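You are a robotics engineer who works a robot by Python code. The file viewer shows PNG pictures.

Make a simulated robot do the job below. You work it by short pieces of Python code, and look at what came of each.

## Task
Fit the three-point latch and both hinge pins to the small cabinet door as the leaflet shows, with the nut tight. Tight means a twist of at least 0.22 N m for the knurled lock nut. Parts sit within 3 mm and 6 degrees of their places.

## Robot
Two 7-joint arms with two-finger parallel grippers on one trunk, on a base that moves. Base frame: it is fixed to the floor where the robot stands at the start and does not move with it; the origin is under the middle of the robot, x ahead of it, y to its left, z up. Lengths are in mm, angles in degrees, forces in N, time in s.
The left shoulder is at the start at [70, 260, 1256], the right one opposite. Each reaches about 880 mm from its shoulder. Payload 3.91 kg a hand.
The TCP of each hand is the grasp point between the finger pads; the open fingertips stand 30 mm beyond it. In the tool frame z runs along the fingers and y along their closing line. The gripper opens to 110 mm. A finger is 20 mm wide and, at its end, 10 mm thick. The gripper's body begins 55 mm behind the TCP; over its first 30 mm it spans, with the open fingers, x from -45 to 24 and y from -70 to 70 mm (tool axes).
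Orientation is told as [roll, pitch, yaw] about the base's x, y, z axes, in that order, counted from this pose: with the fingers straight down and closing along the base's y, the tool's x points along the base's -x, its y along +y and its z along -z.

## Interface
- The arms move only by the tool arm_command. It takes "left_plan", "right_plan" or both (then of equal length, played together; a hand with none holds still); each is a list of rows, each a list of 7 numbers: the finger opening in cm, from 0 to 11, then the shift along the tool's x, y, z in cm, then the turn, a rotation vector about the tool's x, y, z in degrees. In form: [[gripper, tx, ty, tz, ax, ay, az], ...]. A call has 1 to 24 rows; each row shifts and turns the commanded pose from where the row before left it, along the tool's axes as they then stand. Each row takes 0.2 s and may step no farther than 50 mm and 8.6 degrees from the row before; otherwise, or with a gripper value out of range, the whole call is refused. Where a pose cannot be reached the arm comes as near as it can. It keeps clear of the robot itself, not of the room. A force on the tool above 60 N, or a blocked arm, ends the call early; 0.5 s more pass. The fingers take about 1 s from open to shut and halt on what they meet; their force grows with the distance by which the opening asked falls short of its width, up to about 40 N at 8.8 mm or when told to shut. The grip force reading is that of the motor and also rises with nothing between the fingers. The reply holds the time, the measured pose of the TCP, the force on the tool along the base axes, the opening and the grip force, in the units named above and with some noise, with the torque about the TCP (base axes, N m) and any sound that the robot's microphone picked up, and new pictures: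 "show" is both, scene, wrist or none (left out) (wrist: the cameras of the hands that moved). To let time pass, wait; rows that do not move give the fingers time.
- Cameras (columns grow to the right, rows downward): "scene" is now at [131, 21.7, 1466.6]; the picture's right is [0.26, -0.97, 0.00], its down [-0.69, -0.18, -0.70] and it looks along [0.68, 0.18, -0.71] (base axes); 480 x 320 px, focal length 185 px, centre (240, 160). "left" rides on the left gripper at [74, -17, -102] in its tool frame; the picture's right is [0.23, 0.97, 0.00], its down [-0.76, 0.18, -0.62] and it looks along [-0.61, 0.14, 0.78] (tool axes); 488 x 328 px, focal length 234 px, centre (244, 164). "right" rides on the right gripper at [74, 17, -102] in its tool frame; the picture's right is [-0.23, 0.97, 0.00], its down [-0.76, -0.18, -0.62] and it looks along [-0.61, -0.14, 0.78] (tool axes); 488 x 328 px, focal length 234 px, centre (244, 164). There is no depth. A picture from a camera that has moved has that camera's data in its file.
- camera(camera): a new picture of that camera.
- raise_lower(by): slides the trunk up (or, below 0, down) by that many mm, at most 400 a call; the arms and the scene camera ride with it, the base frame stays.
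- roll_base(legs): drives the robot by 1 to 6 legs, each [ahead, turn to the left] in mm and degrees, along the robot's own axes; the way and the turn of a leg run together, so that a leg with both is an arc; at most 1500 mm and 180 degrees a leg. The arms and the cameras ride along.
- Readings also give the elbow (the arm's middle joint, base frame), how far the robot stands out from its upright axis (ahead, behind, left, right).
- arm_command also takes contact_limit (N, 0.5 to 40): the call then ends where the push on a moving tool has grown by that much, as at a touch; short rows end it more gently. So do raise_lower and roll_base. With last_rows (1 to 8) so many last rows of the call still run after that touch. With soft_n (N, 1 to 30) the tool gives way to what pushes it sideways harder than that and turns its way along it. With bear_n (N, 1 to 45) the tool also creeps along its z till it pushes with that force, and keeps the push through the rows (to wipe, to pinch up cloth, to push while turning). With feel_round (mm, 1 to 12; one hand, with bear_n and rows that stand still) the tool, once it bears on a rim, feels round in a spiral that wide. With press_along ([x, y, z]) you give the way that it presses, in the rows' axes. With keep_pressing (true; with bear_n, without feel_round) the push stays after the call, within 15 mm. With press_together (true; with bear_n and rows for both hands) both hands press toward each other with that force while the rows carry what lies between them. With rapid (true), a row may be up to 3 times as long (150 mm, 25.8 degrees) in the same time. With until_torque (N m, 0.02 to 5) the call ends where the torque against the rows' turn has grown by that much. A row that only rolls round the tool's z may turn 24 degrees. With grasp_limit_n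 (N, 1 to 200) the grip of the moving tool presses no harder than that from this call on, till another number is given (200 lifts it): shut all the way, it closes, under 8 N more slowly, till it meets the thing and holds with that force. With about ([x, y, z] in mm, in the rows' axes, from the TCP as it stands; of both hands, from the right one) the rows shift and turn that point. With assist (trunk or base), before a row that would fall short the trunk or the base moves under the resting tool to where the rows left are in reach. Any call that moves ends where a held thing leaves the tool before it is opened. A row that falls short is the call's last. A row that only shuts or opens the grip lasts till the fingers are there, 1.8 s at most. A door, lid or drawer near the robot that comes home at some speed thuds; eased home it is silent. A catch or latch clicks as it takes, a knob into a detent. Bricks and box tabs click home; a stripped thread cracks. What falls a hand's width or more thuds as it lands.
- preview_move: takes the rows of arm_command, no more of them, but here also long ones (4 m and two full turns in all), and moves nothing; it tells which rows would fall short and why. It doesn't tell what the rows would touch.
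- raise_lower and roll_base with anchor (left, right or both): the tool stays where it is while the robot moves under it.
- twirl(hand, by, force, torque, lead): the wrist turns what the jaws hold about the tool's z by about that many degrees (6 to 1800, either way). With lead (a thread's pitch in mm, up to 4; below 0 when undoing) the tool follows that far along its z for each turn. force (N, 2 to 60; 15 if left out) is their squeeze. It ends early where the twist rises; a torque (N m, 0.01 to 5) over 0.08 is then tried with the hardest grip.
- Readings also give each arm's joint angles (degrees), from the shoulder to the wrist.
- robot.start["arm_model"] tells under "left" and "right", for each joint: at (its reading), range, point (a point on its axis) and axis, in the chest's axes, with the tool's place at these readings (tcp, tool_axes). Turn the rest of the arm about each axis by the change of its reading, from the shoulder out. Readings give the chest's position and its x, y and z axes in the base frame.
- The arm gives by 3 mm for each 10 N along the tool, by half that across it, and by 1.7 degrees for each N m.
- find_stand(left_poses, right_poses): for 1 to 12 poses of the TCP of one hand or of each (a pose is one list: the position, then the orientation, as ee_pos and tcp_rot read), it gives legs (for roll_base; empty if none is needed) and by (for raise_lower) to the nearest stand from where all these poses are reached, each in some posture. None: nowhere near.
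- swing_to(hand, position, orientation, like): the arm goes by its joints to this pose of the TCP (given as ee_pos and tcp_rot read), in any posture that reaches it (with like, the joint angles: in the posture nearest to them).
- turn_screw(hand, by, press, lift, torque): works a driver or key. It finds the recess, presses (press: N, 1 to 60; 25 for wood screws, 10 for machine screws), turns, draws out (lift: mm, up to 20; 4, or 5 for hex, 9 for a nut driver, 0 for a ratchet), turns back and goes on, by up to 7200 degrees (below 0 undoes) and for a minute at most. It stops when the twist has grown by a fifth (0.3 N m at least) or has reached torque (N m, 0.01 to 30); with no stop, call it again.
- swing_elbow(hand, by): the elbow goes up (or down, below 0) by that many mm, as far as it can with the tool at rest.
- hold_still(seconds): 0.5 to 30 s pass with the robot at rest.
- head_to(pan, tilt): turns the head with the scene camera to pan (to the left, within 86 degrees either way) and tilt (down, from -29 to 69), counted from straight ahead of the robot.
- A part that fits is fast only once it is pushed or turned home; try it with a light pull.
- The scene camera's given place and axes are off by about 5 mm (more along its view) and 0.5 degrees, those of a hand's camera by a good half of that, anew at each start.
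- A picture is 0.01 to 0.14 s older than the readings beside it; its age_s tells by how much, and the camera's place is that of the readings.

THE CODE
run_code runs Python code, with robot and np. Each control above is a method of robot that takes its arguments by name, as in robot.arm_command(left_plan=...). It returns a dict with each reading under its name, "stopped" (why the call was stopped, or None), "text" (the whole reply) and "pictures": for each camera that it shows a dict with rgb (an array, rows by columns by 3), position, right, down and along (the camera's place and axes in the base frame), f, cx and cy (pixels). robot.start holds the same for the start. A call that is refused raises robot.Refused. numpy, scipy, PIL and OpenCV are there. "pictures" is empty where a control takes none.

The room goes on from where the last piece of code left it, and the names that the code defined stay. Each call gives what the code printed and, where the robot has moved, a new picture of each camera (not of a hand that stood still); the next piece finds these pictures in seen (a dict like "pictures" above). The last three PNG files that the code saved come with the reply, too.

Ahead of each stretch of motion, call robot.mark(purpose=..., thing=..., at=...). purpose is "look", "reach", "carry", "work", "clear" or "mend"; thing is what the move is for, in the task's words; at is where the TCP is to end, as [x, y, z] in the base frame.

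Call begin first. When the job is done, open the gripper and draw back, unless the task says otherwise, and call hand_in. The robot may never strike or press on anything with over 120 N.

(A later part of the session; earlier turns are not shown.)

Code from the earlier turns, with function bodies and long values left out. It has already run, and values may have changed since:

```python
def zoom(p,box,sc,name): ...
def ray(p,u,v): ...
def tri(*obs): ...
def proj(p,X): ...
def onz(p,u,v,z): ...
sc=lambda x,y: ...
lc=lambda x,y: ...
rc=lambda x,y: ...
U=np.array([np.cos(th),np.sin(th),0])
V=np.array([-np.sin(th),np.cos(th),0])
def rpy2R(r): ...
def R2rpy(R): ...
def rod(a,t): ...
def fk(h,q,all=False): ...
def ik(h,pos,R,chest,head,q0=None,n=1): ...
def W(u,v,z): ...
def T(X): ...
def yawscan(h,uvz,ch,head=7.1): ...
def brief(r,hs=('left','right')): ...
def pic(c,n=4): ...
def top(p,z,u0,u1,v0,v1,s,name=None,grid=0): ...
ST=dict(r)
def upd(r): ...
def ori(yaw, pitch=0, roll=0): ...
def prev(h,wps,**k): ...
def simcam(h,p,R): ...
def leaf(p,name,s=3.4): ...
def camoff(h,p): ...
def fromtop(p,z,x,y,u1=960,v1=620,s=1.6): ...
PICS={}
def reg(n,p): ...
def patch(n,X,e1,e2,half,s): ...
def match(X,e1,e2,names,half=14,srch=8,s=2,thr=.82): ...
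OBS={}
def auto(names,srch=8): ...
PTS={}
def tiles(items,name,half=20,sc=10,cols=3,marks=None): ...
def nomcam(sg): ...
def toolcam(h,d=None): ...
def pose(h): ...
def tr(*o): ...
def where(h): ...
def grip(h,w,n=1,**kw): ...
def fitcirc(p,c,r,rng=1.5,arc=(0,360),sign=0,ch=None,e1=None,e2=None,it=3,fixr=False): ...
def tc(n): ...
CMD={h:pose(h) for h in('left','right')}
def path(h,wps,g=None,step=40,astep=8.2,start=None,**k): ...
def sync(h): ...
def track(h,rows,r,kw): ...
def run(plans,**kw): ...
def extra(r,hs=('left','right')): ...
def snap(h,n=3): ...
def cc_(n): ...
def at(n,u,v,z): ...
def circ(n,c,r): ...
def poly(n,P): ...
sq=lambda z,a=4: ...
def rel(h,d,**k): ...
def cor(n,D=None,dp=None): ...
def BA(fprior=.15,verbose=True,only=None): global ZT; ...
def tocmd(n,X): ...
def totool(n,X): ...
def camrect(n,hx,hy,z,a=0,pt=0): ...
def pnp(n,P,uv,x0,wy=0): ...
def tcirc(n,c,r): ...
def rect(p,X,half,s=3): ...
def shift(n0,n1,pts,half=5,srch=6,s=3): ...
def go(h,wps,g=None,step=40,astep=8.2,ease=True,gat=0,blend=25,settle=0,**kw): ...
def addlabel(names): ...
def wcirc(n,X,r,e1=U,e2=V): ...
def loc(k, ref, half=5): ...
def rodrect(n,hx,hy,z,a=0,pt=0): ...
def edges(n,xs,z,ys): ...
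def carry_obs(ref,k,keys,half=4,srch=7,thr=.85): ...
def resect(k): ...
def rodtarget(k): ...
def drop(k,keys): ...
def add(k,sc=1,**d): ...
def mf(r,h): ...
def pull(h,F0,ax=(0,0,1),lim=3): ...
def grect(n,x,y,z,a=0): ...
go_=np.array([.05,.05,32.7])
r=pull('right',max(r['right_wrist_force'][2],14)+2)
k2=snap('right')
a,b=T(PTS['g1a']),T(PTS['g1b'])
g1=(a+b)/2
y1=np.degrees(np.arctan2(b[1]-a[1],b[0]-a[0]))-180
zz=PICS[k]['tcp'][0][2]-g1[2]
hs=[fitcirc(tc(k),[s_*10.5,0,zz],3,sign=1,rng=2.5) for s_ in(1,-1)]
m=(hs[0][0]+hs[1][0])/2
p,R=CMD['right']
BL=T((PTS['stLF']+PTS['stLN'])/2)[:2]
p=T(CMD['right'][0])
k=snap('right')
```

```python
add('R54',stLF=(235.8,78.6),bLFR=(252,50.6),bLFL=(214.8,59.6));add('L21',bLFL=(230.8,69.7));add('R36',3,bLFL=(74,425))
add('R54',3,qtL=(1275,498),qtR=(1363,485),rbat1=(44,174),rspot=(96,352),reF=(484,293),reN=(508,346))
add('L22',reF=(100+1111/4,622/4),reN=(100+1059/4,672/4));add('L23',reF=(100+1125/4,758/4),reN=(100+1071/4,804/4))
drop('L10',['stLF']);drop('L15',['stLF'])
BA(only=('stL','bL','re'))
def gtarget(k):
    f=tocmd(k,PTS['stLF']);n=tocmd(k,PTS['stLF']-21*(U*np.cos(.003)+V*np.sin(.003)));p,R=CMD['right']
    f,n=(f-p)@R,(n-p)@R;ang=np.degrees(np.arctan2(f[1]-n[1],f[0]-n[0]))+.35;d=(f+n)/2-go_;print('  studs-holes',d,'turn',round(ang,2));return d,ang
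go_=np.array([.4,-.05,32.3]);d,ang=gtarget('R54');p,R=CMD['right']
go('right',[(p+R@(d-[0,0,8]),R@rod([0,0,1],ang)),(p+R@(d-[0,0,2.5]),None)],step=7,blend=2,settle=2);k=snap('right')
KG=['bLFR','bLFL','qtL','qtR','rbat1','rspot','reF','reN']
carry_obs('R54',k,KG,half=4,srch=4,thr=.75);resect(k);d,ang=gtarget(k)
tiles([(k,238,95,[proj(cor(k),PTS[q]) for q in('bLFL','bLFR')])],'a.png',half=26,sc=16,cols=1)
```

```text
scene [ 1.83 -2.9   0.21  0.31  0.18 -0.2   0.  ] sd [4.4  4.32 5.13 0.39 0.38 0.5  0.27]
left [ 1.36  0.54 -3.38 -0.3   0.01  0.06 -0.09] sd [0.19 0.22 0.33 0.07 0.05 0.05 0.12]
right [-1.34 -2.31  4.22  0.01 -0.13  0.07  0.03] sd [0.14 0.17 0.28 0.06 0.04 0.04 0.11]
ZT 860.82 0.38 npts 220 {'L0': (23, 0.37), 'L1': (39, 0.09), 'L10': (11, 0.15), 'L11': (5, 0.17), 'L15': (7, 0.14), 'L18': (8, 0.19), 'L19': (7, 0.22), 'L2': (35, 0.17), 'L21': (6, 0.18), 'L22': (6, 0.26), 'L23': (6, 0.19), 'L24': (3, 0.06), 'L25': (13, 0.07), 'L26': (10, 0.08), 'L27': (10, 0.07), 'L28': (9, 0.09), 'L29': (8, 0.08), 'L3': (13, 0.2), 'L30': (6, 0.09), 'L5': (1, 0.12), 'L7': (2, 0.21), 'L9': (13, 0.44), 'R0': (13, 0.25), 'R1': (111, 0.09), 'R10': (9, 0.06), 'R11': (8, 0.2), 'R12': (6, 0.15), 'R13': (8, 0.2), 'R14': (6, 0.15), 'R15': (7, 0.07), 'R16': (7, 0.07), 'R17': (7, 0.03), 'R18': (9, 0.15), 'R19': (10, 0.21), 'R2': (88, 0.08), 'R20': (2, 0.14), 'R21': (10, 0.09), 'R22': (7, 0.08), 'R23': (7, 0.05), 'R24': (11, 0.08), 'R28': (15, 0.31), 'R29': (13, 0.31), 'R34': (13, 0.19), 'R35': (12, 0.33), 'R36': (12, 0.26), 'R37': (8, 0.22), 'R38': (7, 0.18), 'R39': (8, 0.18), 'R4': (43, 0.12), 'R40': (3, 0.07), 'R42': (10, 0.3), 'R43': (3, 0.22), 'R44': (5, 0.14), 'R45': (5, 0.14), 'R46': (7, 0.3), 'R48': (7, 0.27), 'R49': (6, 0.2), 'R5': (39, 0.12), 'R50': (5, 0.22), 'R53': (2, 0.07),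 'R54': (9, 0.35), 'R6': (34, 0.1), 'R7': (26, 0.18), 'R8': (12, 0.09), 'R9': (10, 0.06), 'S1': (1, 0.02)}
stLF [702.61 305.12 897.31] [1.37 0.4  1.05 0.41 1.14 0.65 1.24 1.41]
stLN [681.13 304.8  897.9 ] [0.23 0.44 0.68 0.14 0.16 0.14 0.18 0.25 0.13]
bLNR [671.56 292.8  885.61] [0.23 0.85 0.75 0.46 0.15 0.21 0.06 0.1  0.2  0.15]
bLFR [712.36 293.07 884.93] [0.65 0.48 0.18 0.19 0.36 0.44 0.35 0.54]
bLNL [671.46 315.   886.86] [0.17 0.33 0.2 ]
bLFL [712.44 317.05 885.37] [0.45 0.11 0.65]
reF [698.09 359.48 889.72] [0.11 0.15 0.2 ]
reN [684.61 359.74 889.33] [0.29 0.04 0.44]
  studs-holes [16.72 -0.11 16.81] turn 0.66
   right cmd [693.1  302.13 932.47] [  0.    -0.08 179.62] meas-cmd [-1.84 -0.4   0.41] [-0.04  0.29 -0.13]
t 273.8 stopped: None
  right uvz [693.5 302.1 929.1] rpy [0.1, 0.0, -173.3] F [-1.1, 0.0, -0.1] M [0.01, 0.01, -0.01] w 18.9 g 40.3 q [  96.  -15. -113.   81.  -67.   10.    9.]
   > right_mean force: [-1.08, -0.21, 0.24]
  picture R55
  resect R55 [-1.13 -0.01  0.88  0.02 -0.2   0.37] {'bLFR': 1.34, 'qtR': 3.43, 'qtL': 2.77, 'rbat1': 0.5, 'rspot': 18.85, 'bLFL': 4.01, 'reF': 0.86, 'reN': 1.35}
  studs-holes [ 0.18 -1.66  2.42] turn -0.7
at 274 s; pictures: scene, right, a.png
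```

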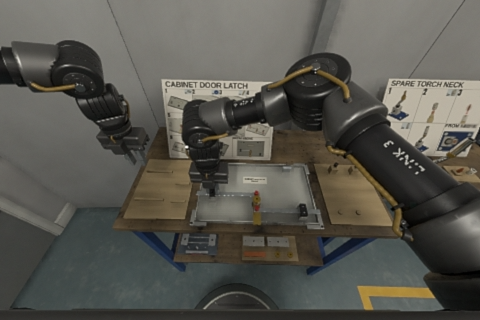

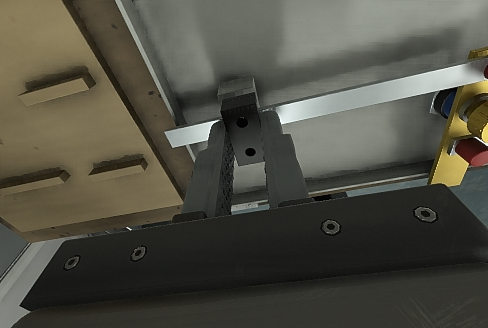

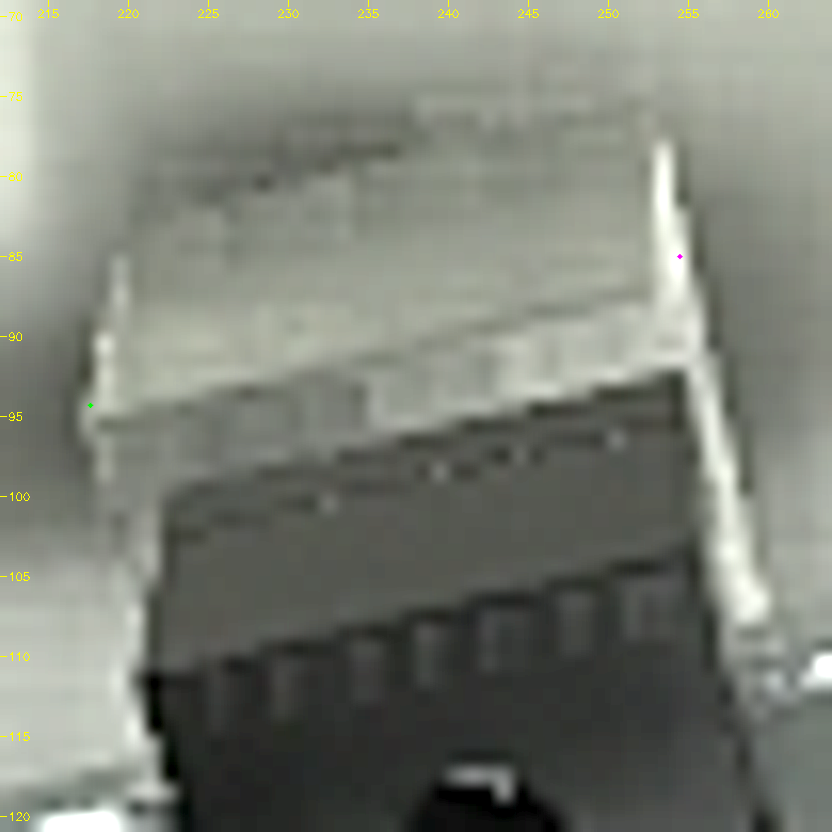

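```python
drop('R55',['qtR','qtL','rspot']);add('R55',bLFL=(216.9,95.6),bLFR=(255.3,86.4));resect('R55');gtarget('R55')
for n,uv in(('R55',[(216.9,95.6),(255.3,86.4)]),('R49',[(217.8,92),(255.6,82.6)]),('R50',[(219.3,99.6),(258.8,90.2)])):
    for z in np.arange(34,52,2.):
        a,b=[onz(tc(n),*q,z) for q in uv]
        if abs(b[1]-a[1]-24.3)<.35:print(n,z,(a+b)/2,round(b[1]-a[1],2),np.degrees(np.arctan2(a[0]-b[0],b[1]-a[1])).round(2))
tiles([('R55',*proj(cor('R55'),PTS[q]),[proj(cor('R55'),PTS[q])]) for q in('reF','reN','rbat1','qcFL')]+[('R55',243,123),('R55',250,152)],'a.png',half=14,sc=14,cols=3)
```

```text
resect R55 [-1.23 -0.99  1.    0.03 -0.08  0.05] {'bLFR': 0.76, 'rbat1': 0.17, 'bLFL': 0.75, 'reF': 0.18, 'reN': 0.34}
  studs-holes [-0.49 -1.9   1.72] turn -0.38
R55 42.0 [21.84 -1.63 42.  ] 24.24 -0.45
R55 44.0 [21.11 -1.88 44.  ] 24.58 -0.45
R49 44.0 [23.27 -0.94 44.  ] 23.99 -0.82
R49 46.0 [22.56 -1.18 46.  ] 24.33 -0.82
R50 36.0 [21.38  0.21 36.  ] 24.08 -0.53
R50 38.0 [20.6  -0.02 38.  ] 24.44 -0.53
at 274 s; pictures: a.png
```

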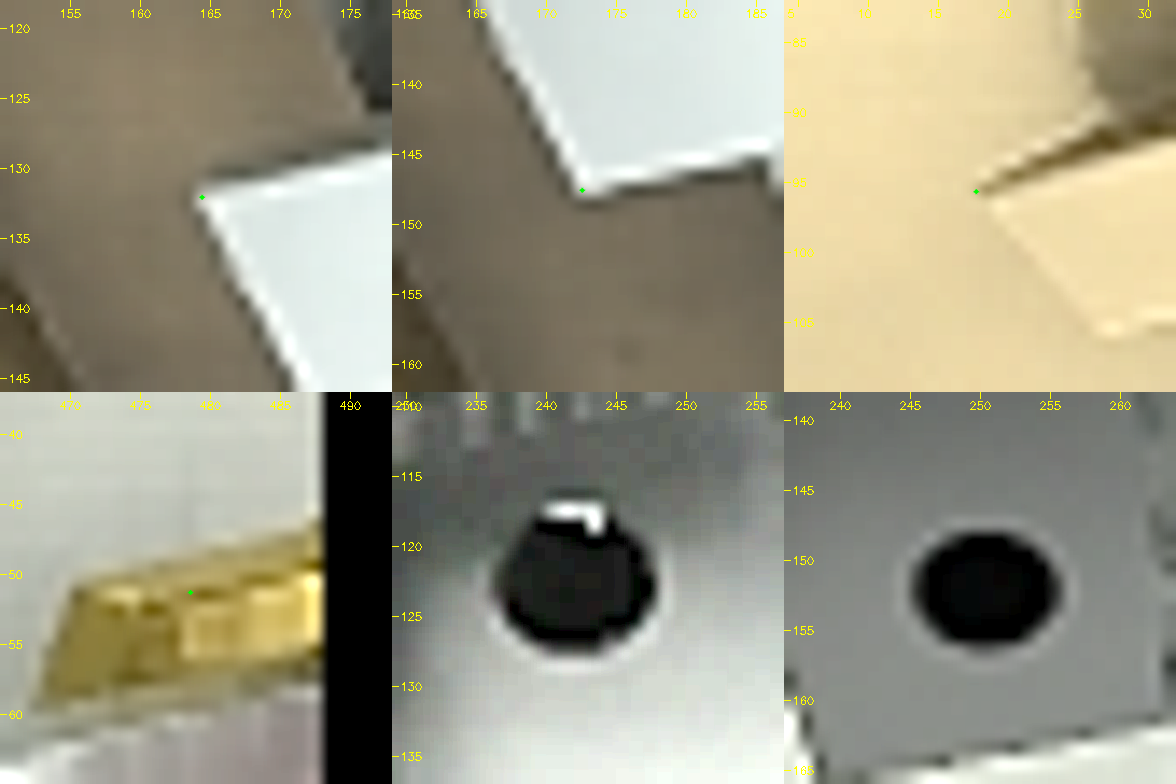

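```python
robot.mark(purpose='work',thing='second rod guide of the latch',at=W(*BL,922).tolist())
run({'right':[[0,-.05,-.185,0,0,0,0]]})
r=run({'right':[[0,0,0,0,0,0,0]]*7},bear_n=5);k=snap('right')
print([fitcirc(tc(k),[s_*10.5,0,21],3,sign=1,rng=2)[:2] for s_ in(1,-1)])
tiles([(k,245,125,grect(k,0,0,21))],'a.png',half=48,sc=8,cols=1)
```

```text
right cmd [692.39 303.82 932.47] [  0.01  -0.1  179.6 ] meas-cmd [-0.76 -0.56  0.  ] [-0.04  0.07 -0.07]
t 274.4 stopped: None
  right uvz [693.2 303.4 930. ] rpy [0.1, 0.0, -173.3] F [-0.3, -0.8, -0.5] M [-0.01, 0.05, 0.0] w 18.9 g 39.7 q [  96.  -15. -113.   81.  -67.   10.    9.]
   right cmd [692.63 305.01 929.57] [ -0.09  -0.19 179.67] meas-cmd [ 0.24  1.2  -2.9 ] [0.1  0.09 0.07]
t 275.9 stopped: None
  right uvz [692.5 303.8 928.2] rpy [0.1, -0.1, -173.3] F [-2.9, -1.3, 3.4] M [-0.04, 0.11, -0.03] w 18.9 g 40.4 q [  96.  -16. -113.   81.  -66.   10.    9.]
   > right_mean force: [-1.37, -0.68, 3.11]
  picture R56
[(array([10.68, -0.19, 21.  ]), 3.1), (array([-10.17,   0.01,  21.  ]), 3.24)]
at 276 s; pictures: scene, a.png
```

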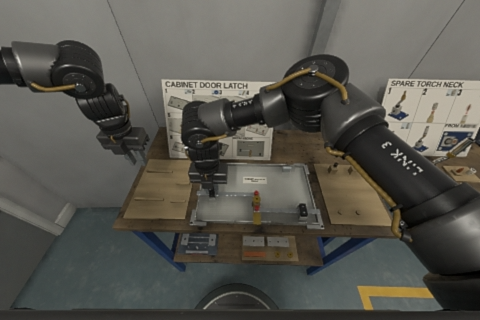

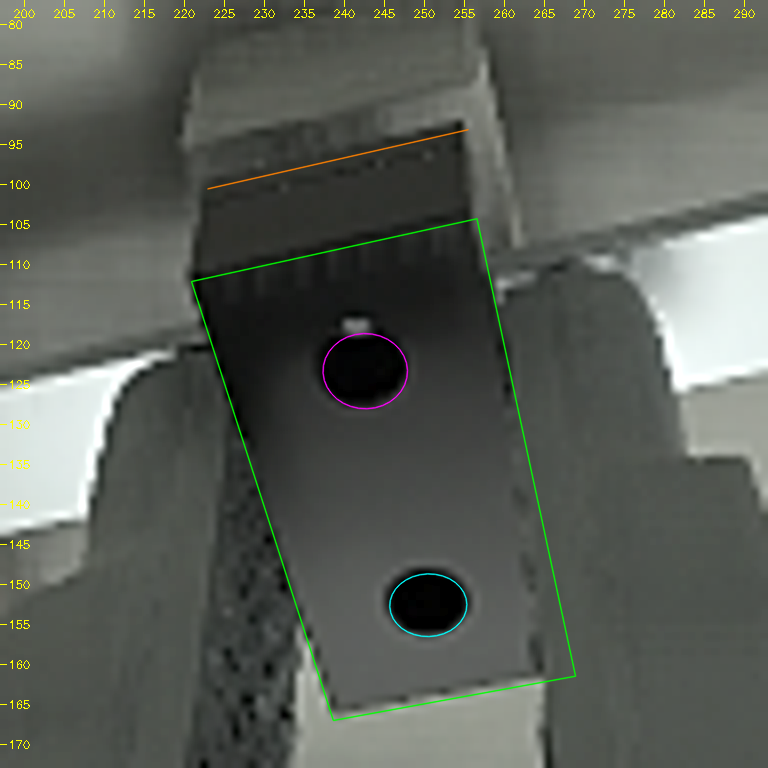

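```python
r=run({'right':[[0,-.035,.01,0,0,0,0]]*2+[[0,0,0,0,0,0,0]]*5},bear_n=6);k=snap('right')
tiles([(k,245,125,grect(k,0,0,21))],'a.png',half=48,sc=8,cols=1)
```

```text
right cmd [690.78 304.26 922.95] [ -0.13  -0.17 179.55] meas-cmd [-1.15 -0.56 -6.62] [ 0.04 -0.03 -0.11]
t 277.9 stopped: None
  right uvz [691.2 303.9 920.9] rpy [-0.2, -0.1, -173.3] F [-2.8, -0.1, 4.9] M [0.02, 0.05, -0.03] w 18.9 g 40.3 q [  95.  -16. -113.   80.  -66.    9.    9.]
   > right_mean force: [-1.96, 0.67, 2.2]
   > heard: snap
  picture R57
at 278 s; pictures: scene, right, a.png
```

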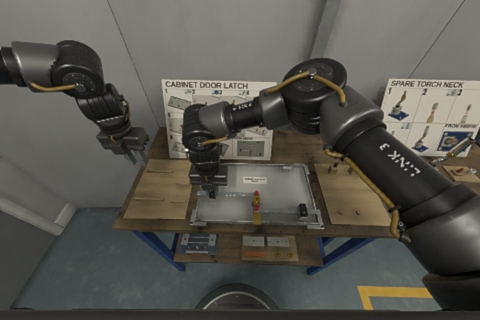

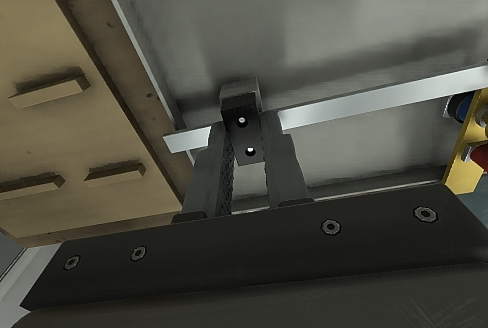

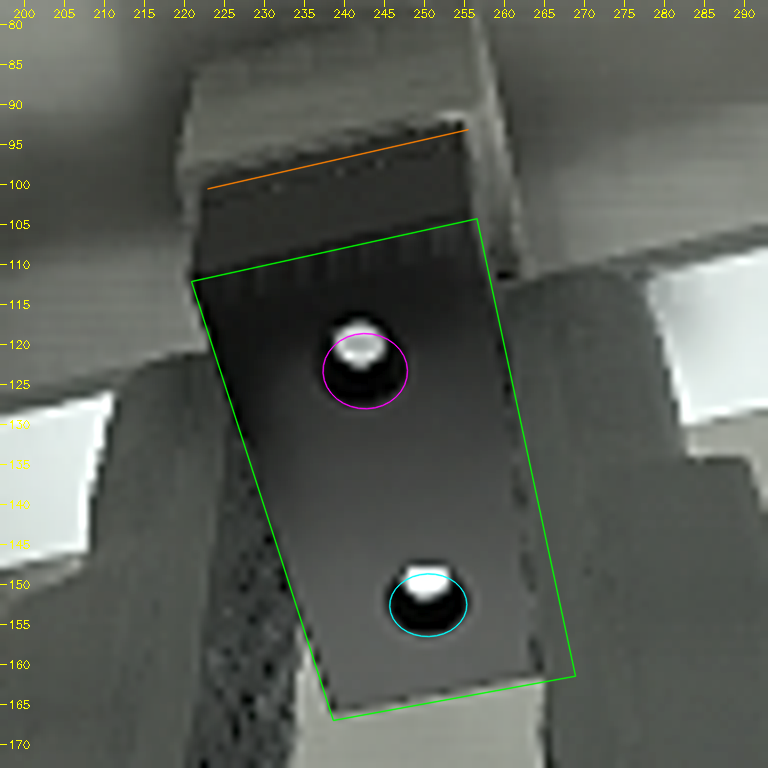

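```python
r=run({'right':[[0,0,0,0,0,0,0]]*4},bear_n=18)
r=pull('right',max(r['right_wrist_force'][2],14)+3)
P1,P2=W(814,-148,912),W(814,-228,912)
tiles([(n,*proj(cor(n),X)) for n,X in(('R40',P1),('R53',P1),('R5',P1),('R40',P2),('R46',P2),('R5',P2))],'a.png',half=35,sc=7,cols=3)
KR,KLi=W(815.8,45,886),W(815.3,263,886)
tiles([(n,*proj(cor(n),X)) for n,X in(('R4',KR),('R8',KR),('R18',KR),('R21',KR),('L18',KLi),('L20',KLi),('L31',KLi),('L15',KLi+V*16))],'b.png',half=32,sc=6,cols=4)
```

```text
right cmd [690.73 304.29 922.95] [ -0.12  -0.08 179.54] meas-cmd [-0.05  0.03 -0.01] [-0.01 -0.08 -0.01]
t 278.8 stopped: None
  right uvz [691.2 303.9 920.9] rpy [-0.2, 0.0, -173.3] F [-2.3, -0.1, 18.5] M [0.0, 0.08, 0.02] w 18.9 g 40.0 q [  95.  -16. -113.   80.  -66.    9.    8.]
   > right_mean force: [-2.63, -0.07, 13.63]
   right cmd [690.89 304.6  922.35] [ -0.02  -0.19 179.6 ] meas-cmd [ 0.16  0.32 -7.26] [-0.1   0.11  0.05]
t 279.5 stopped: None
  right uvz [691.2 304.  920.9] rpy [-0.1, -0.1, -173.3] F [-3.1, -2.3, 1.0] M [0.07, 0.06, -0.02] w 18.9 g 39.9 q [  95.  -16. -113.   80.  -66.    9.    9.]
   right cmd [690.88 304.6  922.31] [ -0.02  -0.18 179.6 ] meas-cmd [-0.05  0.02  0.  ] [-0.   -0.03 -0.  ]
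t 280.9 stopped: stopped in row 4 (right hand): the force on the tool changed by as much as was asked; the commanded pose now lies on the row's line, as far along as the tool got
  right uvz [691.2 304.  920.9] rpy [0.0, -0.1, -173.3] F [-0.5, -0.3, 0.6] M [0.03, 0.01, 0.02] w 18.9 g 39.8 q [  95.  -16. -113.   80.  -66.    9.    9.]
  moved by [ 0.12  0.33 -0.63]
at 281 s; pictures: scene, a.png, b.png
```

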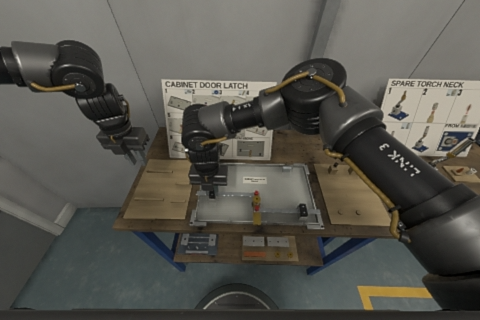

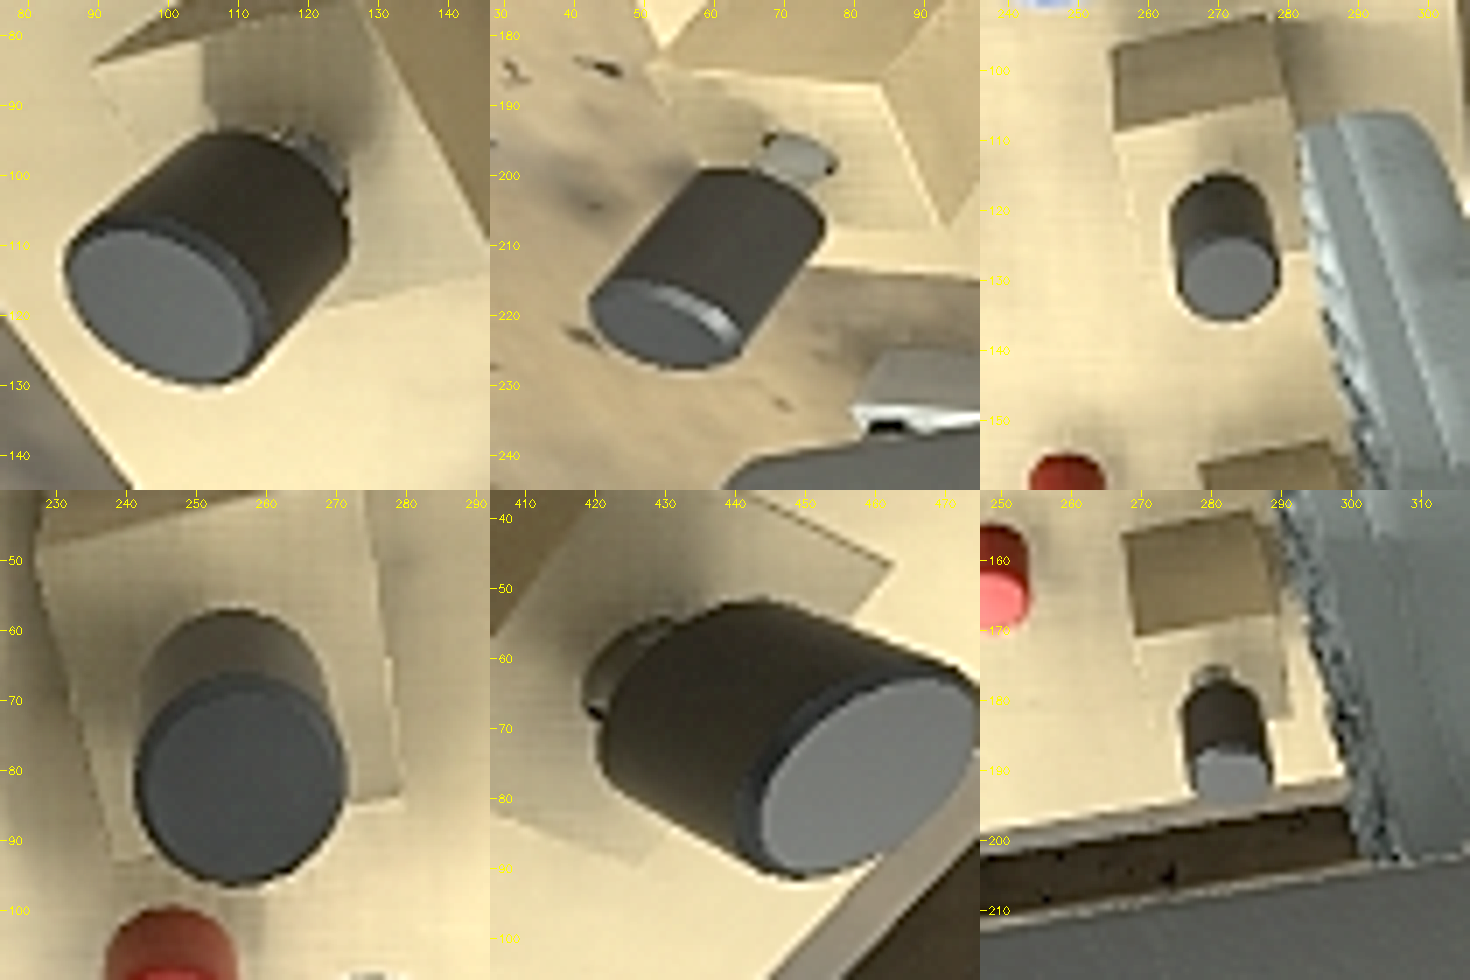

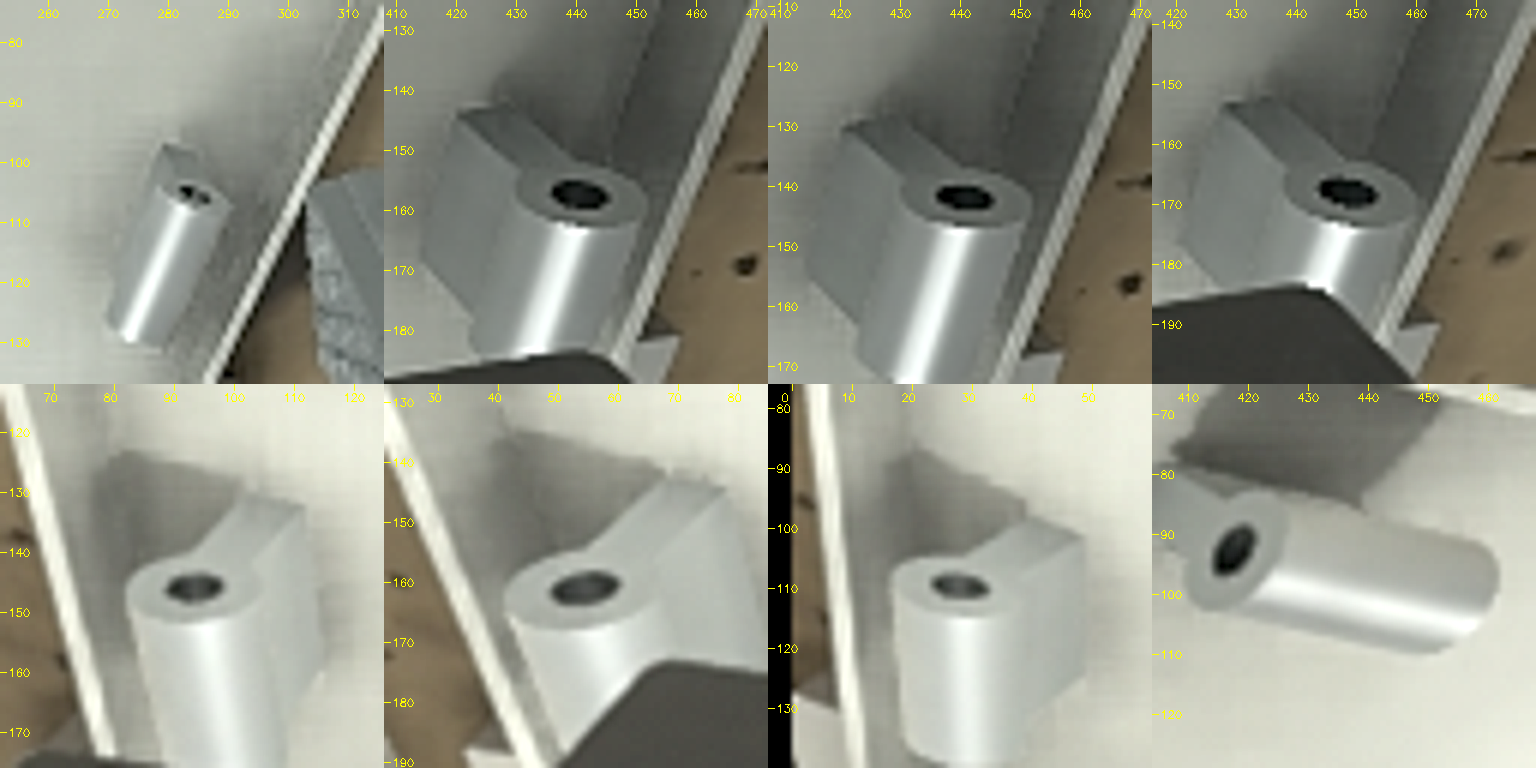

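```python
add('R40',hp1=(99.2,118.5),hp2=(256.4,82.5),hb1FL=(88.8,84),hb2FL=(227,48),hb2NR=(279.5,84))
add('R53',hp1=(52.2,221.4),hb1FR=(52,184.3),hb1NR=(84,187),hb1NL=(93.4,207.3));add('R53',3,hb2NR=(107,238),hb2NL=(160,359))
add('R40',3,hb1FR=(381,224),hb1NR=(442,341),hb2FR=(820,108))
add('R5',hp1=(271.4,129.9),hp2=(283.3,191),hb1NL=(255.2,109),hb1FL=(280,103.5),hb2NL=(269,171))
add('R46',hp2=(459.5,76.7),hb2FR=(462.4,46.3),hb2NR=(426.3,90));add('R46',3,hb2NL=(1175,228),hb2FL=(1279,86))
add('R18',knR=(440.8,141.8));add('R21',knR=(448.8,167.9))
add('L18',knL=(93.3,145.8));add('L20',knL=(55,161));add('L19',knL=(67.3,150.3));OBS['knL']=OBS['knL'][:1]+OBS['knL'][2:]
BA(only=('h','kn'))
del OBS['knL']
for z in(884.5,885.5,886.5):print(T(onz(cor('L18'),93.3,145.8,z)),T(onz(cor('L15'),417.6,92.9,z)),T(onz(cor('R21'),448.8,167.9,z)))
tiles([(n,*proj(cor(n),PTS[q]-[0,0,12]),[wcirc(n,PTS[q]-[0,0,1],7),wcirc(n,PTS[q]-[0,0,18],7),wcirc(n,PTS[q]-[0,0,27],3)]) for n,q in(('R40','hp1'),('R53','hp1'),('R46','hp2'))],'a.png',half=35,sc=7,cols=3)
```

```text
scene [ 1.85 -2.89  0.2   0.31  0.18 -0.2   0.  ] sd [4.4  4.32 5.13 0.39 0.38 0.5  0.27]
left [ 1.36  0.55 -3.4  -0.3   0.01  0.06 -0.09] sd [0.19 0.22 0.33 0.07 0.05 0.05 0.12]
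right [-1.27 -2.41  4.33 -0.02 -0.16  0.06 -0.02] sd [0.14 0.16 0.28 0.05 0.04 0.04 0.1 ]
ZT 860.73 0.38 npts 231 {'L0': (23, 0.36), 'L1': (39, 0.09), 'L10': (11, 0.15), 'L11': (5, 0.17), 'L15': (7, 0.14), 'L18': (9, 0.17), 'L19': (8, 0.23), 'L2': (35, 0.16), 'L21': (6, 0.31), 'L22': (6, 0.24), 'L23': (6, 0.21), 'L24': (3, 0.05), 'L25': (13, 0.08), 'L26': (10, 0.08), 'L27': (10, 0.08), 'L28': (9, 0.09), 'L29': (8, 0.09), 'L3': (13, 0.2), 'L30': (6, 0.09), 'L5': (1, 0.13), 'L7': (2, 0.19), 'L9': (13, 0.43), 'R0': (13, 0.26), 'R1': (111, 0.09), 'R10': (9, 0.07), 'R11': (8, 0.2), 'R12': (6, 0.16), 'R13': (8, 0.23), 'R14': (6, 0.16), 'R15': (7, 0.07), 'R16': (7, 0.07), 'R17': (7, 0.03), 'R18': (10, 0.14), 'R19': (10, 0.21), 'R2': (88, 0.09), 'R20': (2, 0.13), 'R21': (11, 0.09), 'R22': (7, 0.08), 'R23': (7, 0.05), 'R24': (11, 0.07), 'R28': (15, 0.31), 'R29': (13, 0.32), 'R34': (13, 0.18), 'R35': (12, 0.33), 'R36': (12, 0.24), 'R37': (8, 0.23), 'R38': (7, 0.19), 'R39': (8, 0.19), 'R4': (43, 0.12), 'R40': (11, 0.18), 'R42': (10, 0.29), 'R43': (3, 0.22), 'R44': (5, 0.15), 'R45': (5, 0.15), 'R46': (12, 0.3), 'R48': (7, 0.28), 'R49': (6, 0.21), 'R5': (44, 0.14), 'R50': (5, 0.22), 'R53': (8, 0.13), 'R54': (9, 0.32), 'R55': (5, 0.26), 'R6': (34, 0.1), 'R7': (26, 0.19), 'R8': (12, 0.09), 'R9': (10, 0.06), 'S1': (1, 0.01)}
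house [664.55 153.94 874.53] [0.09 0.13 0.26 0.29]
knR [815.79  45.21 886.87] [0.2  0.05 0.11 0.24]
knLo [814.92 294.54 885.91] [0.06 0.14 0.05]
hp1 [ 814.45 -147.54  922.69] [0.5  0.53 0.51]
hp2 [ 814.64 -227.59  923.17] [0.29 0.44 0.31]
hb1FL [ 826.23 -135.61  898.39] [0.17 0.13]
hb2FL [ 826.5  -215.89  898.91] [0.18 0.3 ]
hb2NR [ 802.53 -239.4   899.42] [0.32 0.19 0.53]
hb1FR [ 825.94 -158.74  897.97] [0.34 0.2 ]
hb1NR [ 802.45 -159.04  898.76] [0.11 0.08]
hb1NL [ 802.23 -135.96  898.45] [0.09 0.05]
hb2NL [ 802.61 -215.59  899.35] [0.05 0.19 0.18]
hb2FR [ 826.44 -239.7   898.29] [0.06 0.12]
knL [812.66 261.02 890.92] [0.17 0.23]
[816.45 266.24 884.5 ] [814.57 293.56 884.5 ] [817.96  42.9  884.5 ]
[815.86 265.4  885.5 ] [814.81 294.4  885.5 ] [817.05  43.96 885.5 ]
[815.28 264.56 886.5 ] [815.04 295.25 886.5 ] [816.14  45.02 886.5 ]
at 281 s; pictures: a.png
```

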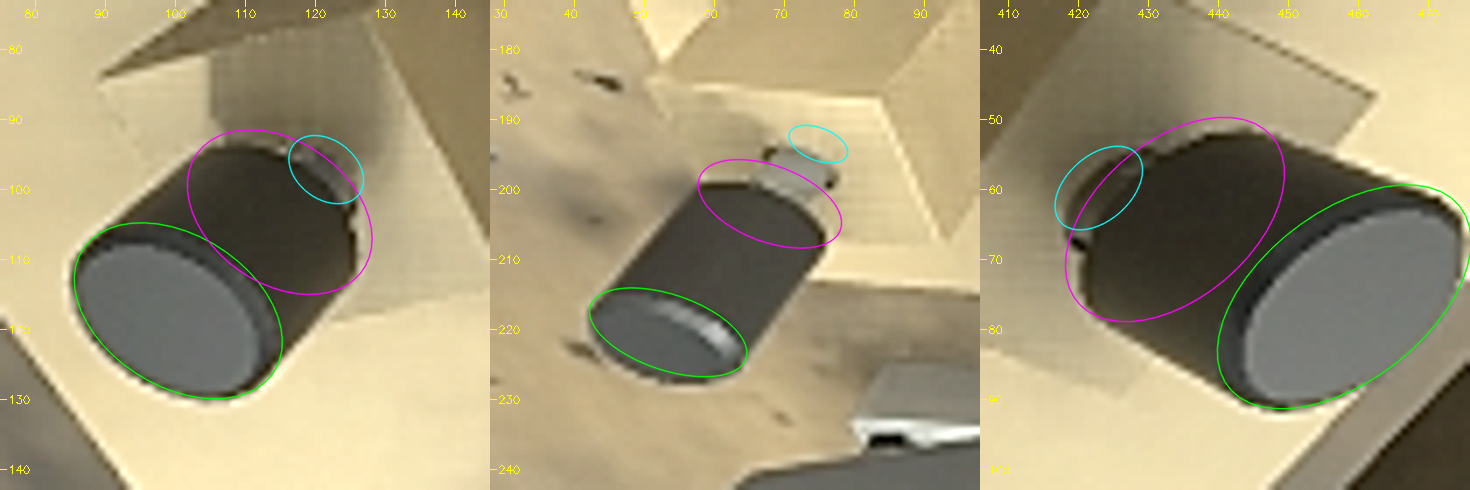

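```python
ch=np.array(ST['chest position']);q00=np.array([100,20,-120,100,-60,5,0.])
def tryik(h,pt,R,q7):
    best=None
    for q0 in([100,20,-120,100,-60,5,q7],[90,30,-90,100,-40,-40,q7],[90,20,-140,90,0,40,q7]):
        e,q=ik(h,pt,R,ch,8.5,q0)
        if best is None or e<best[0]-.3:best=(e,q)
        if e<.3:break
    return '%.0f %s'%(best[0],best[1].round(0))
for al in(45,55,65,75):
    print('alpha',al)
    for nm,yaw,vs in(('R',-90,(105,55)),('L',-270,(203,253))):
        R=ori(yaw,90-al)
        for v in vs:print('  ins',nm,v,tryik('right',W(815.5,v,886)-R[:,2]*20,R,-170-yaw))
    for yaw in(-180,-135,-90,-225,-270):
        R=ori(yaw,-al);print('  pick',yaw,tryik('right',W(814,-148,915)-R[:,2]*20,R,-200-yaw),tryik('right',W(814,-228,915)-R[:,2]*20,R,-200-yaw))
```

```text
alpha 45
  ins R 105 30 [  90.  -23. -144.   51.  -84.   20. -111.]
  ins R 55 14 [  90.  -20. -147.   53.  -84.   20. -111.]
  ins L 203 0 [  83.   22. -113.   82.  -23.   17.   67.]
  ins L 253 0 [  82.   16. -112.   78.  -23.   16.   70.]
  pick -180 0 [  94.   58. -128.  118.  -23.  -47.  -53.] 0 [  95.   69. -128.  112.  -16.  -36.  -66.]
  pick -135 0 [  90.   67. -121.  102.  -16.    3. -102.] 0 [  91.   72. -122.   93.  -16.   15. -108.]
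  pick -90 0 [  90.   52. -121.   71.  -36.   50. -144.] 0 [  92.   51. -133.   57.  -31.   64. -149.]
  pick -225 0 [ 101.   20. -140.  108.  -76.  -36.   50.] 0 [ 102.   34. -140.  107.  -69.  -42.   33.]
  pick -270 0 [  97.    6. -143.   76.  -83.    3.   68.] 0 [  98.   15. -146.   78.  -79.   -2.   63.]
alpha 55
  ins R 105 3 [  89.  -23. -144.   45.  -84.   24. -116.]
  ins R 55 0 [  94.  -17. -147.   59.  -76.   24. -108.]
  ins L 203 0 [  87.   18. -115.   82.  -31.   14.   71.]
  ins L 253 0 [  87.   11. -115.   78.  -31.   14.   74.]
  pick -180 0 [  86.   61. -131.  119.    9.  -55.  -78.] 0 [  91.   70. -136.  114.   10.  -41.  -81.]
  pick -135 0 [  83.   70. -120.  101.   -1.    7. -106.] 0 [  84.   74. -121.   91.   -2.   20. -108.]
  pick -90 0 [  84.   53. -118.   65.  -29.   60. -144.] 0 [  85.   51. -128.   49.  -23.   76. -145.]
  pick -225 0 [  97.   11. -146.  107.  -84.  -40.   66.] 0 [  98.   26. -146.  107.  -78.  -50.   52.]
  pick -270 17 [  96.    2. -147.   75.  -84.    3.   70.] 9 [  95.   11. -147.   74.  -84.   -5.   65.]
alpha 65
  ins R 105 0 [  94.  -14. -135.   58.  -77.   19. -109.]
  ins R 55 0 [  97.   -8. -138.   69.  -71.   18. -105.]
  ins L 203 0 [  91.   12. -118.   80.  -39.   13.   75.]
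  ins L 253 0 [  90.    5. -117.   75.  -39.   14.   77.]
  pick -180 0 [  77.   57. -137.  117.   50.  -54. -106.] 0 [  75.   70. -129.  112.   35.  -40.  -99.]
  pick -135 0 [  75.   70. -119.   98.   14.   12. -108.] 0 [  74.   73. -118.   87.   15.   25. -106.]
  pick -90 0 [  77.   52. -112.   58.  -24.   71. -143.] 0 [  75.   49. -120.   38.  -16.   89. -141.]
  pick -225 0 [  43.   41.  -65.  110.  -30. -109.  -53.] 0 [ 41.  51. -60. 109. -41. -99. -44.]
  pick -270 50 [  95.    2. -147.   76.  -84.   -1.   71.] 41 [  93.   11. -147.   73.  -84.   -8.   65.]
alpha 75
  ins R 105 0 [  95.   -4. -126.   68.  -72.   14. -107.]
  ins R 55 0 [  99.    1. -133.   76.  -65.   15. -105.]
  ins L 203 0 [  92.    6. -116.   76.  -51.   12.   75.]
  ins L 253 0 [  91.   -1. -116.   68.  -51.   14.   76.]
  pick -180 0 [  62.   55. -128.  112.   71.  -46. -125.] 0 [  64.   66. -126.  108.   57.  -36. -111.]
  pick -135 0 [  64.   68. -115.   93.   29.   17. -108.] 0 [  61.   71. -112.   81.   31.   30. -102.]
  pick -90 0 [  68.   49. -104.   49.  -21.   82. -142.] 0 [  63.   42. -107.   18.   -6.  105. -132.]
  pick -225 0 [  51.   40.  -82.  107.  -35. -114.  -38.] 0 [  55.   50.  -86.  106.  -41. -105.  -29.]
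  pick -270 83 [  94.    3. -147.   76.  -84.   -4.   71.] 72 [  90.   11. -147.   70.  -84.  -12.   63.]
at 281 s; pictures: none, as the robot has not moved
```

```python
AL=65;HC=np.array([-6,0,24.]);PD=np.array([-np.sin(np.radians(AL)),0,np.cos(np.radians(AL))])
Rp=ori(-155,-AL);print(Rp@PD)
hc=PTS['hp2']-[0,0,8];pg=hc-Rp@HC;pre=pg-Rp[:,2]*24
wps=[(W(691,304,975),None),(W(720,60,1000),ori(-170,-30)),(pre-Rp[:,2]*22+[0,0,14],Rp),(pre,None)]
prev('right',wps,blend=20)
robot.mark(purpose='clear',thing='second rod guide of the latch',at=W(691,304,965).tolist())
grip('right',30)
robot.mark(purpose='reach',thing='first hinge pin',at=pg.tolist())
go('right',wps,blend=20,settle=2);k=snap('right')
zoom(PICS[k],(0,0,488,240),3,'b.png')
def pinmodel(n,h,d=None,L=38):
    d=PD if d is None else d;e2=np.array([0,1.,0]);e1=np.cross(e2,d);t=np.linspace(0,2*np.pi,41);C=np.cos(t)[:,None]*e1+np.sin(t)[:,None]*e2;h=np.array(h,float)
    return [proj(tc(n),h+d*a+C*r_) for a,r_ in((-7.2,6.5),(8,6.5),(8+L,3))]
tiles([(k,245,120,pinmodel(k,HC+[0,0,24]))],'a.png',half=45,sc=9,cols=1)
```

```text
[ 0. -0. -1.]
18 every row is in reach
   right cmd [690.85 304.62 922.31] [ -0.02  -0.16 179.59] meas-cmd [ 0.4   0.25 -0.08] [0.   0.02 0.  ]
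t 281.4 stopped: None
  right uvz [691.6 304.2 920.8] rpy [-0.1, -0.1, -173.3] F [-0.4, 0.5, 0.1] M [0.0, 0.0, -0.03] w 29.5 g 0.0 q [  95.  -16. -113.   80.  -66.    9.    9.]
   > right_mean force: [-0.44, -0.49, -0.12]
   right cmd [ 777.41 -244.74  940.93] [  -0.23   65.03 -155.17] meas-cmd [-0.31  0.54  0.12] [0.34 0.03 0.13]
t 285.7 stopped: None
  right uvz [ 777.6 -244.5  939.5] rpy [-0.6, 65.2, -148.5] F [0.1, 0.0, -0.3] M [0.0, 0.01, -0.01] w 29.5 g 0.0 q [  68.   80. -112.  105.   17.   -2. -104.]
   > right_mean force: [0.18, 0.2, -0.22]
  picture R58
at 286 s; pictures: scene, right, b.png, a.png
```

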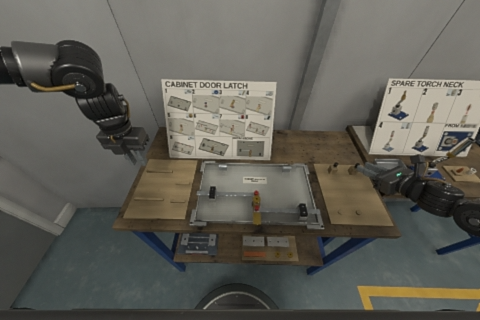

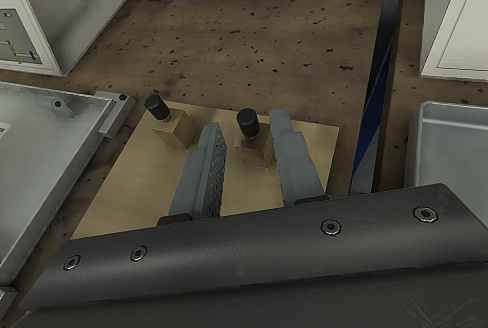

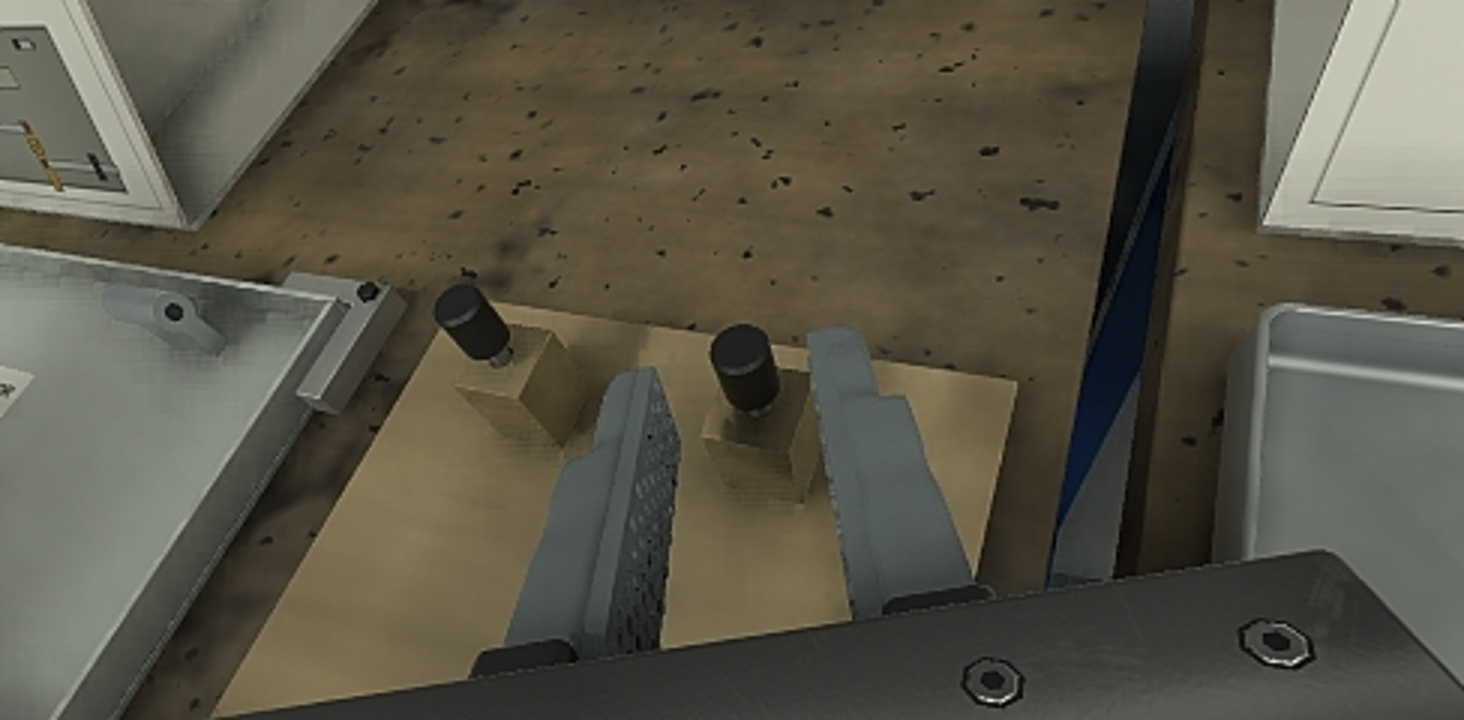

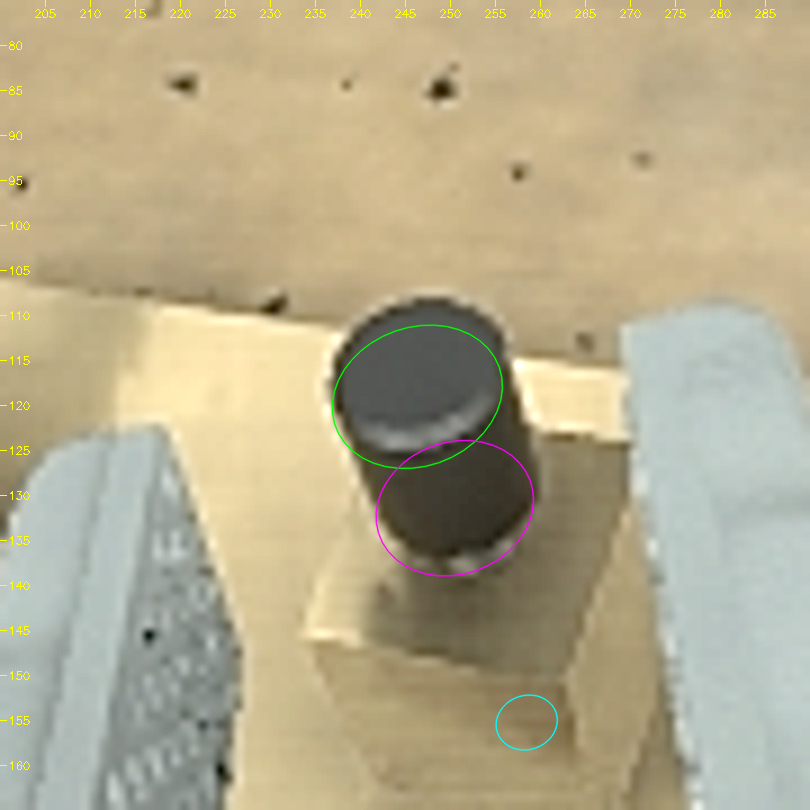

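```python
print(T(ST['right_elbow']))
add('R58',hp2=(246.4,115.9),hb2NL=(233.6,145.5),hb2NR=(263,150.6));add('R58',3,hp1=(457,301),hb1NL=(453,387),hb1NR=(517,398),hb1FR=(551,331),scrFR=(367,291));resect('R58')
h=totool('R58',PTS['hp2']);h=onz(tc('R58'),246.4,115.9,h[2])+8*PD;print(h,T(onz(cor('R58'),174/3,312/3,886.5)))
def pinmodel(n,h,d=None,L=38):
    d=PD if d is None else d;e2=np.array([0,1.,0]);e1=np.cross(e2,d);t=np.linspace(0,2*np.pi,41);C=np.cos(t)[:,None]*e1+np.sin(t)[:,None]*e2;h=np.array(h,float)
    return [proj(tc(n),h+d*a+C*r_) for a,r_ in((-7,7),(7.5,7),(8+L,3))]
p,R=CMD['right'];go('right',[(p+R@(h-HC),Rp)],g=24,step=11,settle=2);k=snap('right')
tiles([(k,245,143,pinmodel(k,HC)),(k,245,143)],'a.png',half=36,sc=10,cols=2)
```

```text
[ 401.93 -420.3  1208.3 ]
  resect R58 [ 0.24  1.82  0.28 -0.02  0.06  0.03] {'scrFR': 1.18, 'hp1': 0.8, 'hp2': 0.73, 'hb2NR': 0.43, 'hb1FR': 0.84, 'hb1NR': 0.29, 'hb1NL': 0.35, 'hb2NL': 0.68}
[-4.93  0.52 49.05] [815.25  14.57 886.5 ]
   right cmd [ 798.6  -235.46  930.89] [   0.15   64.98 -154.82] meas-cmd [-0.02 -0.19 -1.47] [-0.22 -0.03  0.15]
t 287.0 stopped: None
  right uvz [ 798.8 -236.1  930.4] rpy [0.4, 65.0, -147.5] F [-0.2, -0.3, -0.5] M [0.02, 0.0, -0.01] w 23.8 g 0.1 q [  67.   77. -112.  102.   17.   -3. -103.]
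   > right_mean force: [0.7, 0.23, -0.36]
  picture R59
at 287 s; pictures: scene, right, a.png
```

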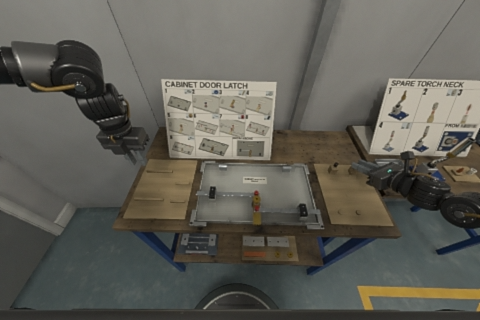

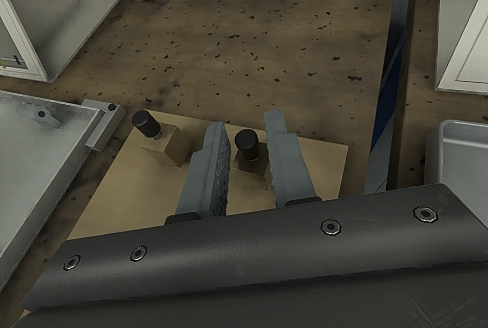

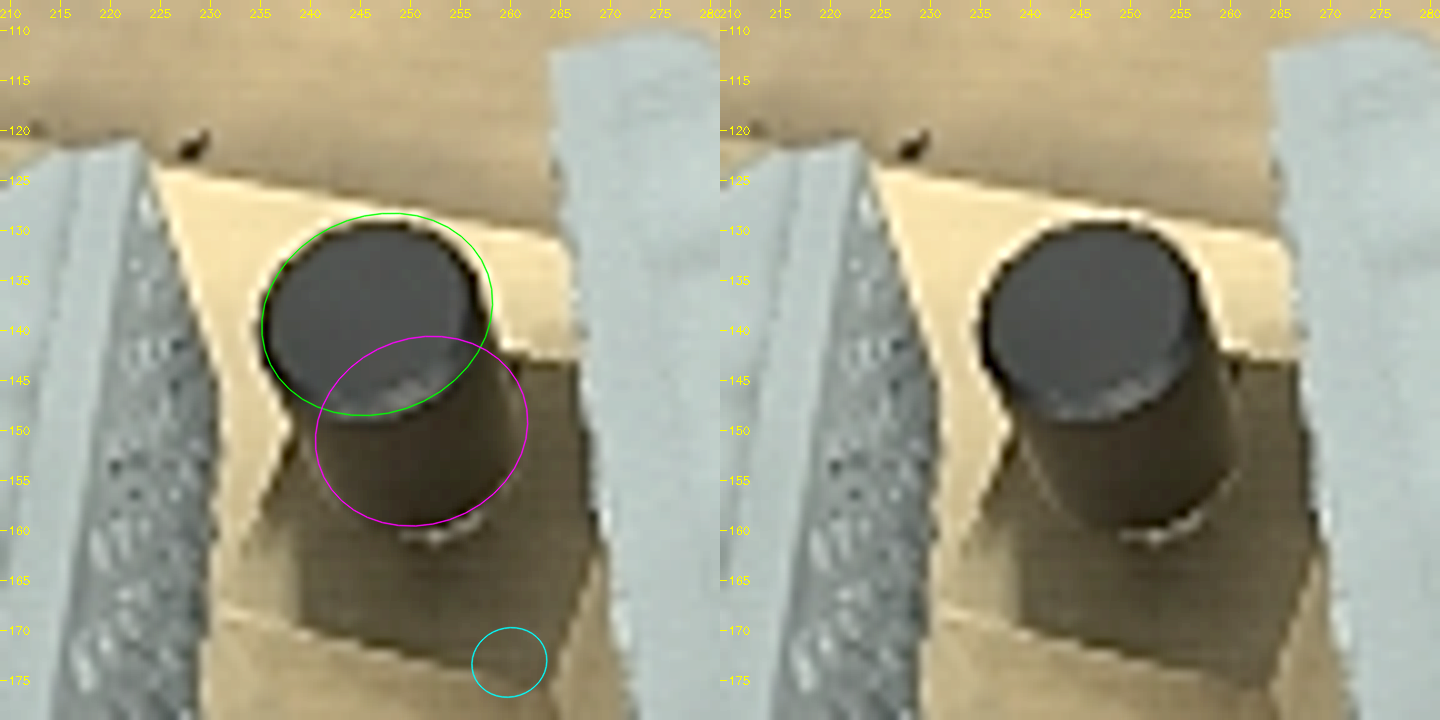

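```python
grip('right',0);kg=snap('right')
robot.mark(purpose='carry',thing='first hinge pin',at=W(815,240,905).tolist())
r=rel('right',(0,0,42),step=7);k=snap('right')
tiles([(kg,250,155,pinmodel(k,HC)),(k,250,155,pinmodel(k,HC)),(k,250,155)],'a.png',half=32,sc=8,cols=3)
```

```text
right cmd [ 798.6  -235.46  930.89] [   0.15   64.98 -154.82] meas-cmd [ 0.1  -0.26 -1.02] [-0.16 -0.03  0.09]
t 287.8 stopped: None
  right uvz [ 798.9 -236.3  930.4] rpy [0.4, 65.0, -147.4] F [0.3, 0.3, 0.0] M [-0.01, 0.02, -0.03] w 12.3 g 39.9 q [  67.   77. -112.  102.   17.   -3. -103.]
   > right_mean force: [-0.02, 0.27, -0.02]
  picture R60
   right cmd [ 798.98 -236.15  972.58] [   0.2    64.99 -154.75] meas-cmd [ 1.25 -2.31 -1.03] [-0.05 -0.04  0.09]
t 289.5 stopped: None
  right uvz [ 801.1 -238.   973.1] rpy [0.4, 65.0, -147.4] F [-0.4, 0.7, -0.6] M [-0.03, -0.01, -0.03] w 12.3 g 39.8 q [  72.   81. -108.  106.   10.   -4. -102.]
  picture R61
at 290 s; pictures: scene, right, a.png
```

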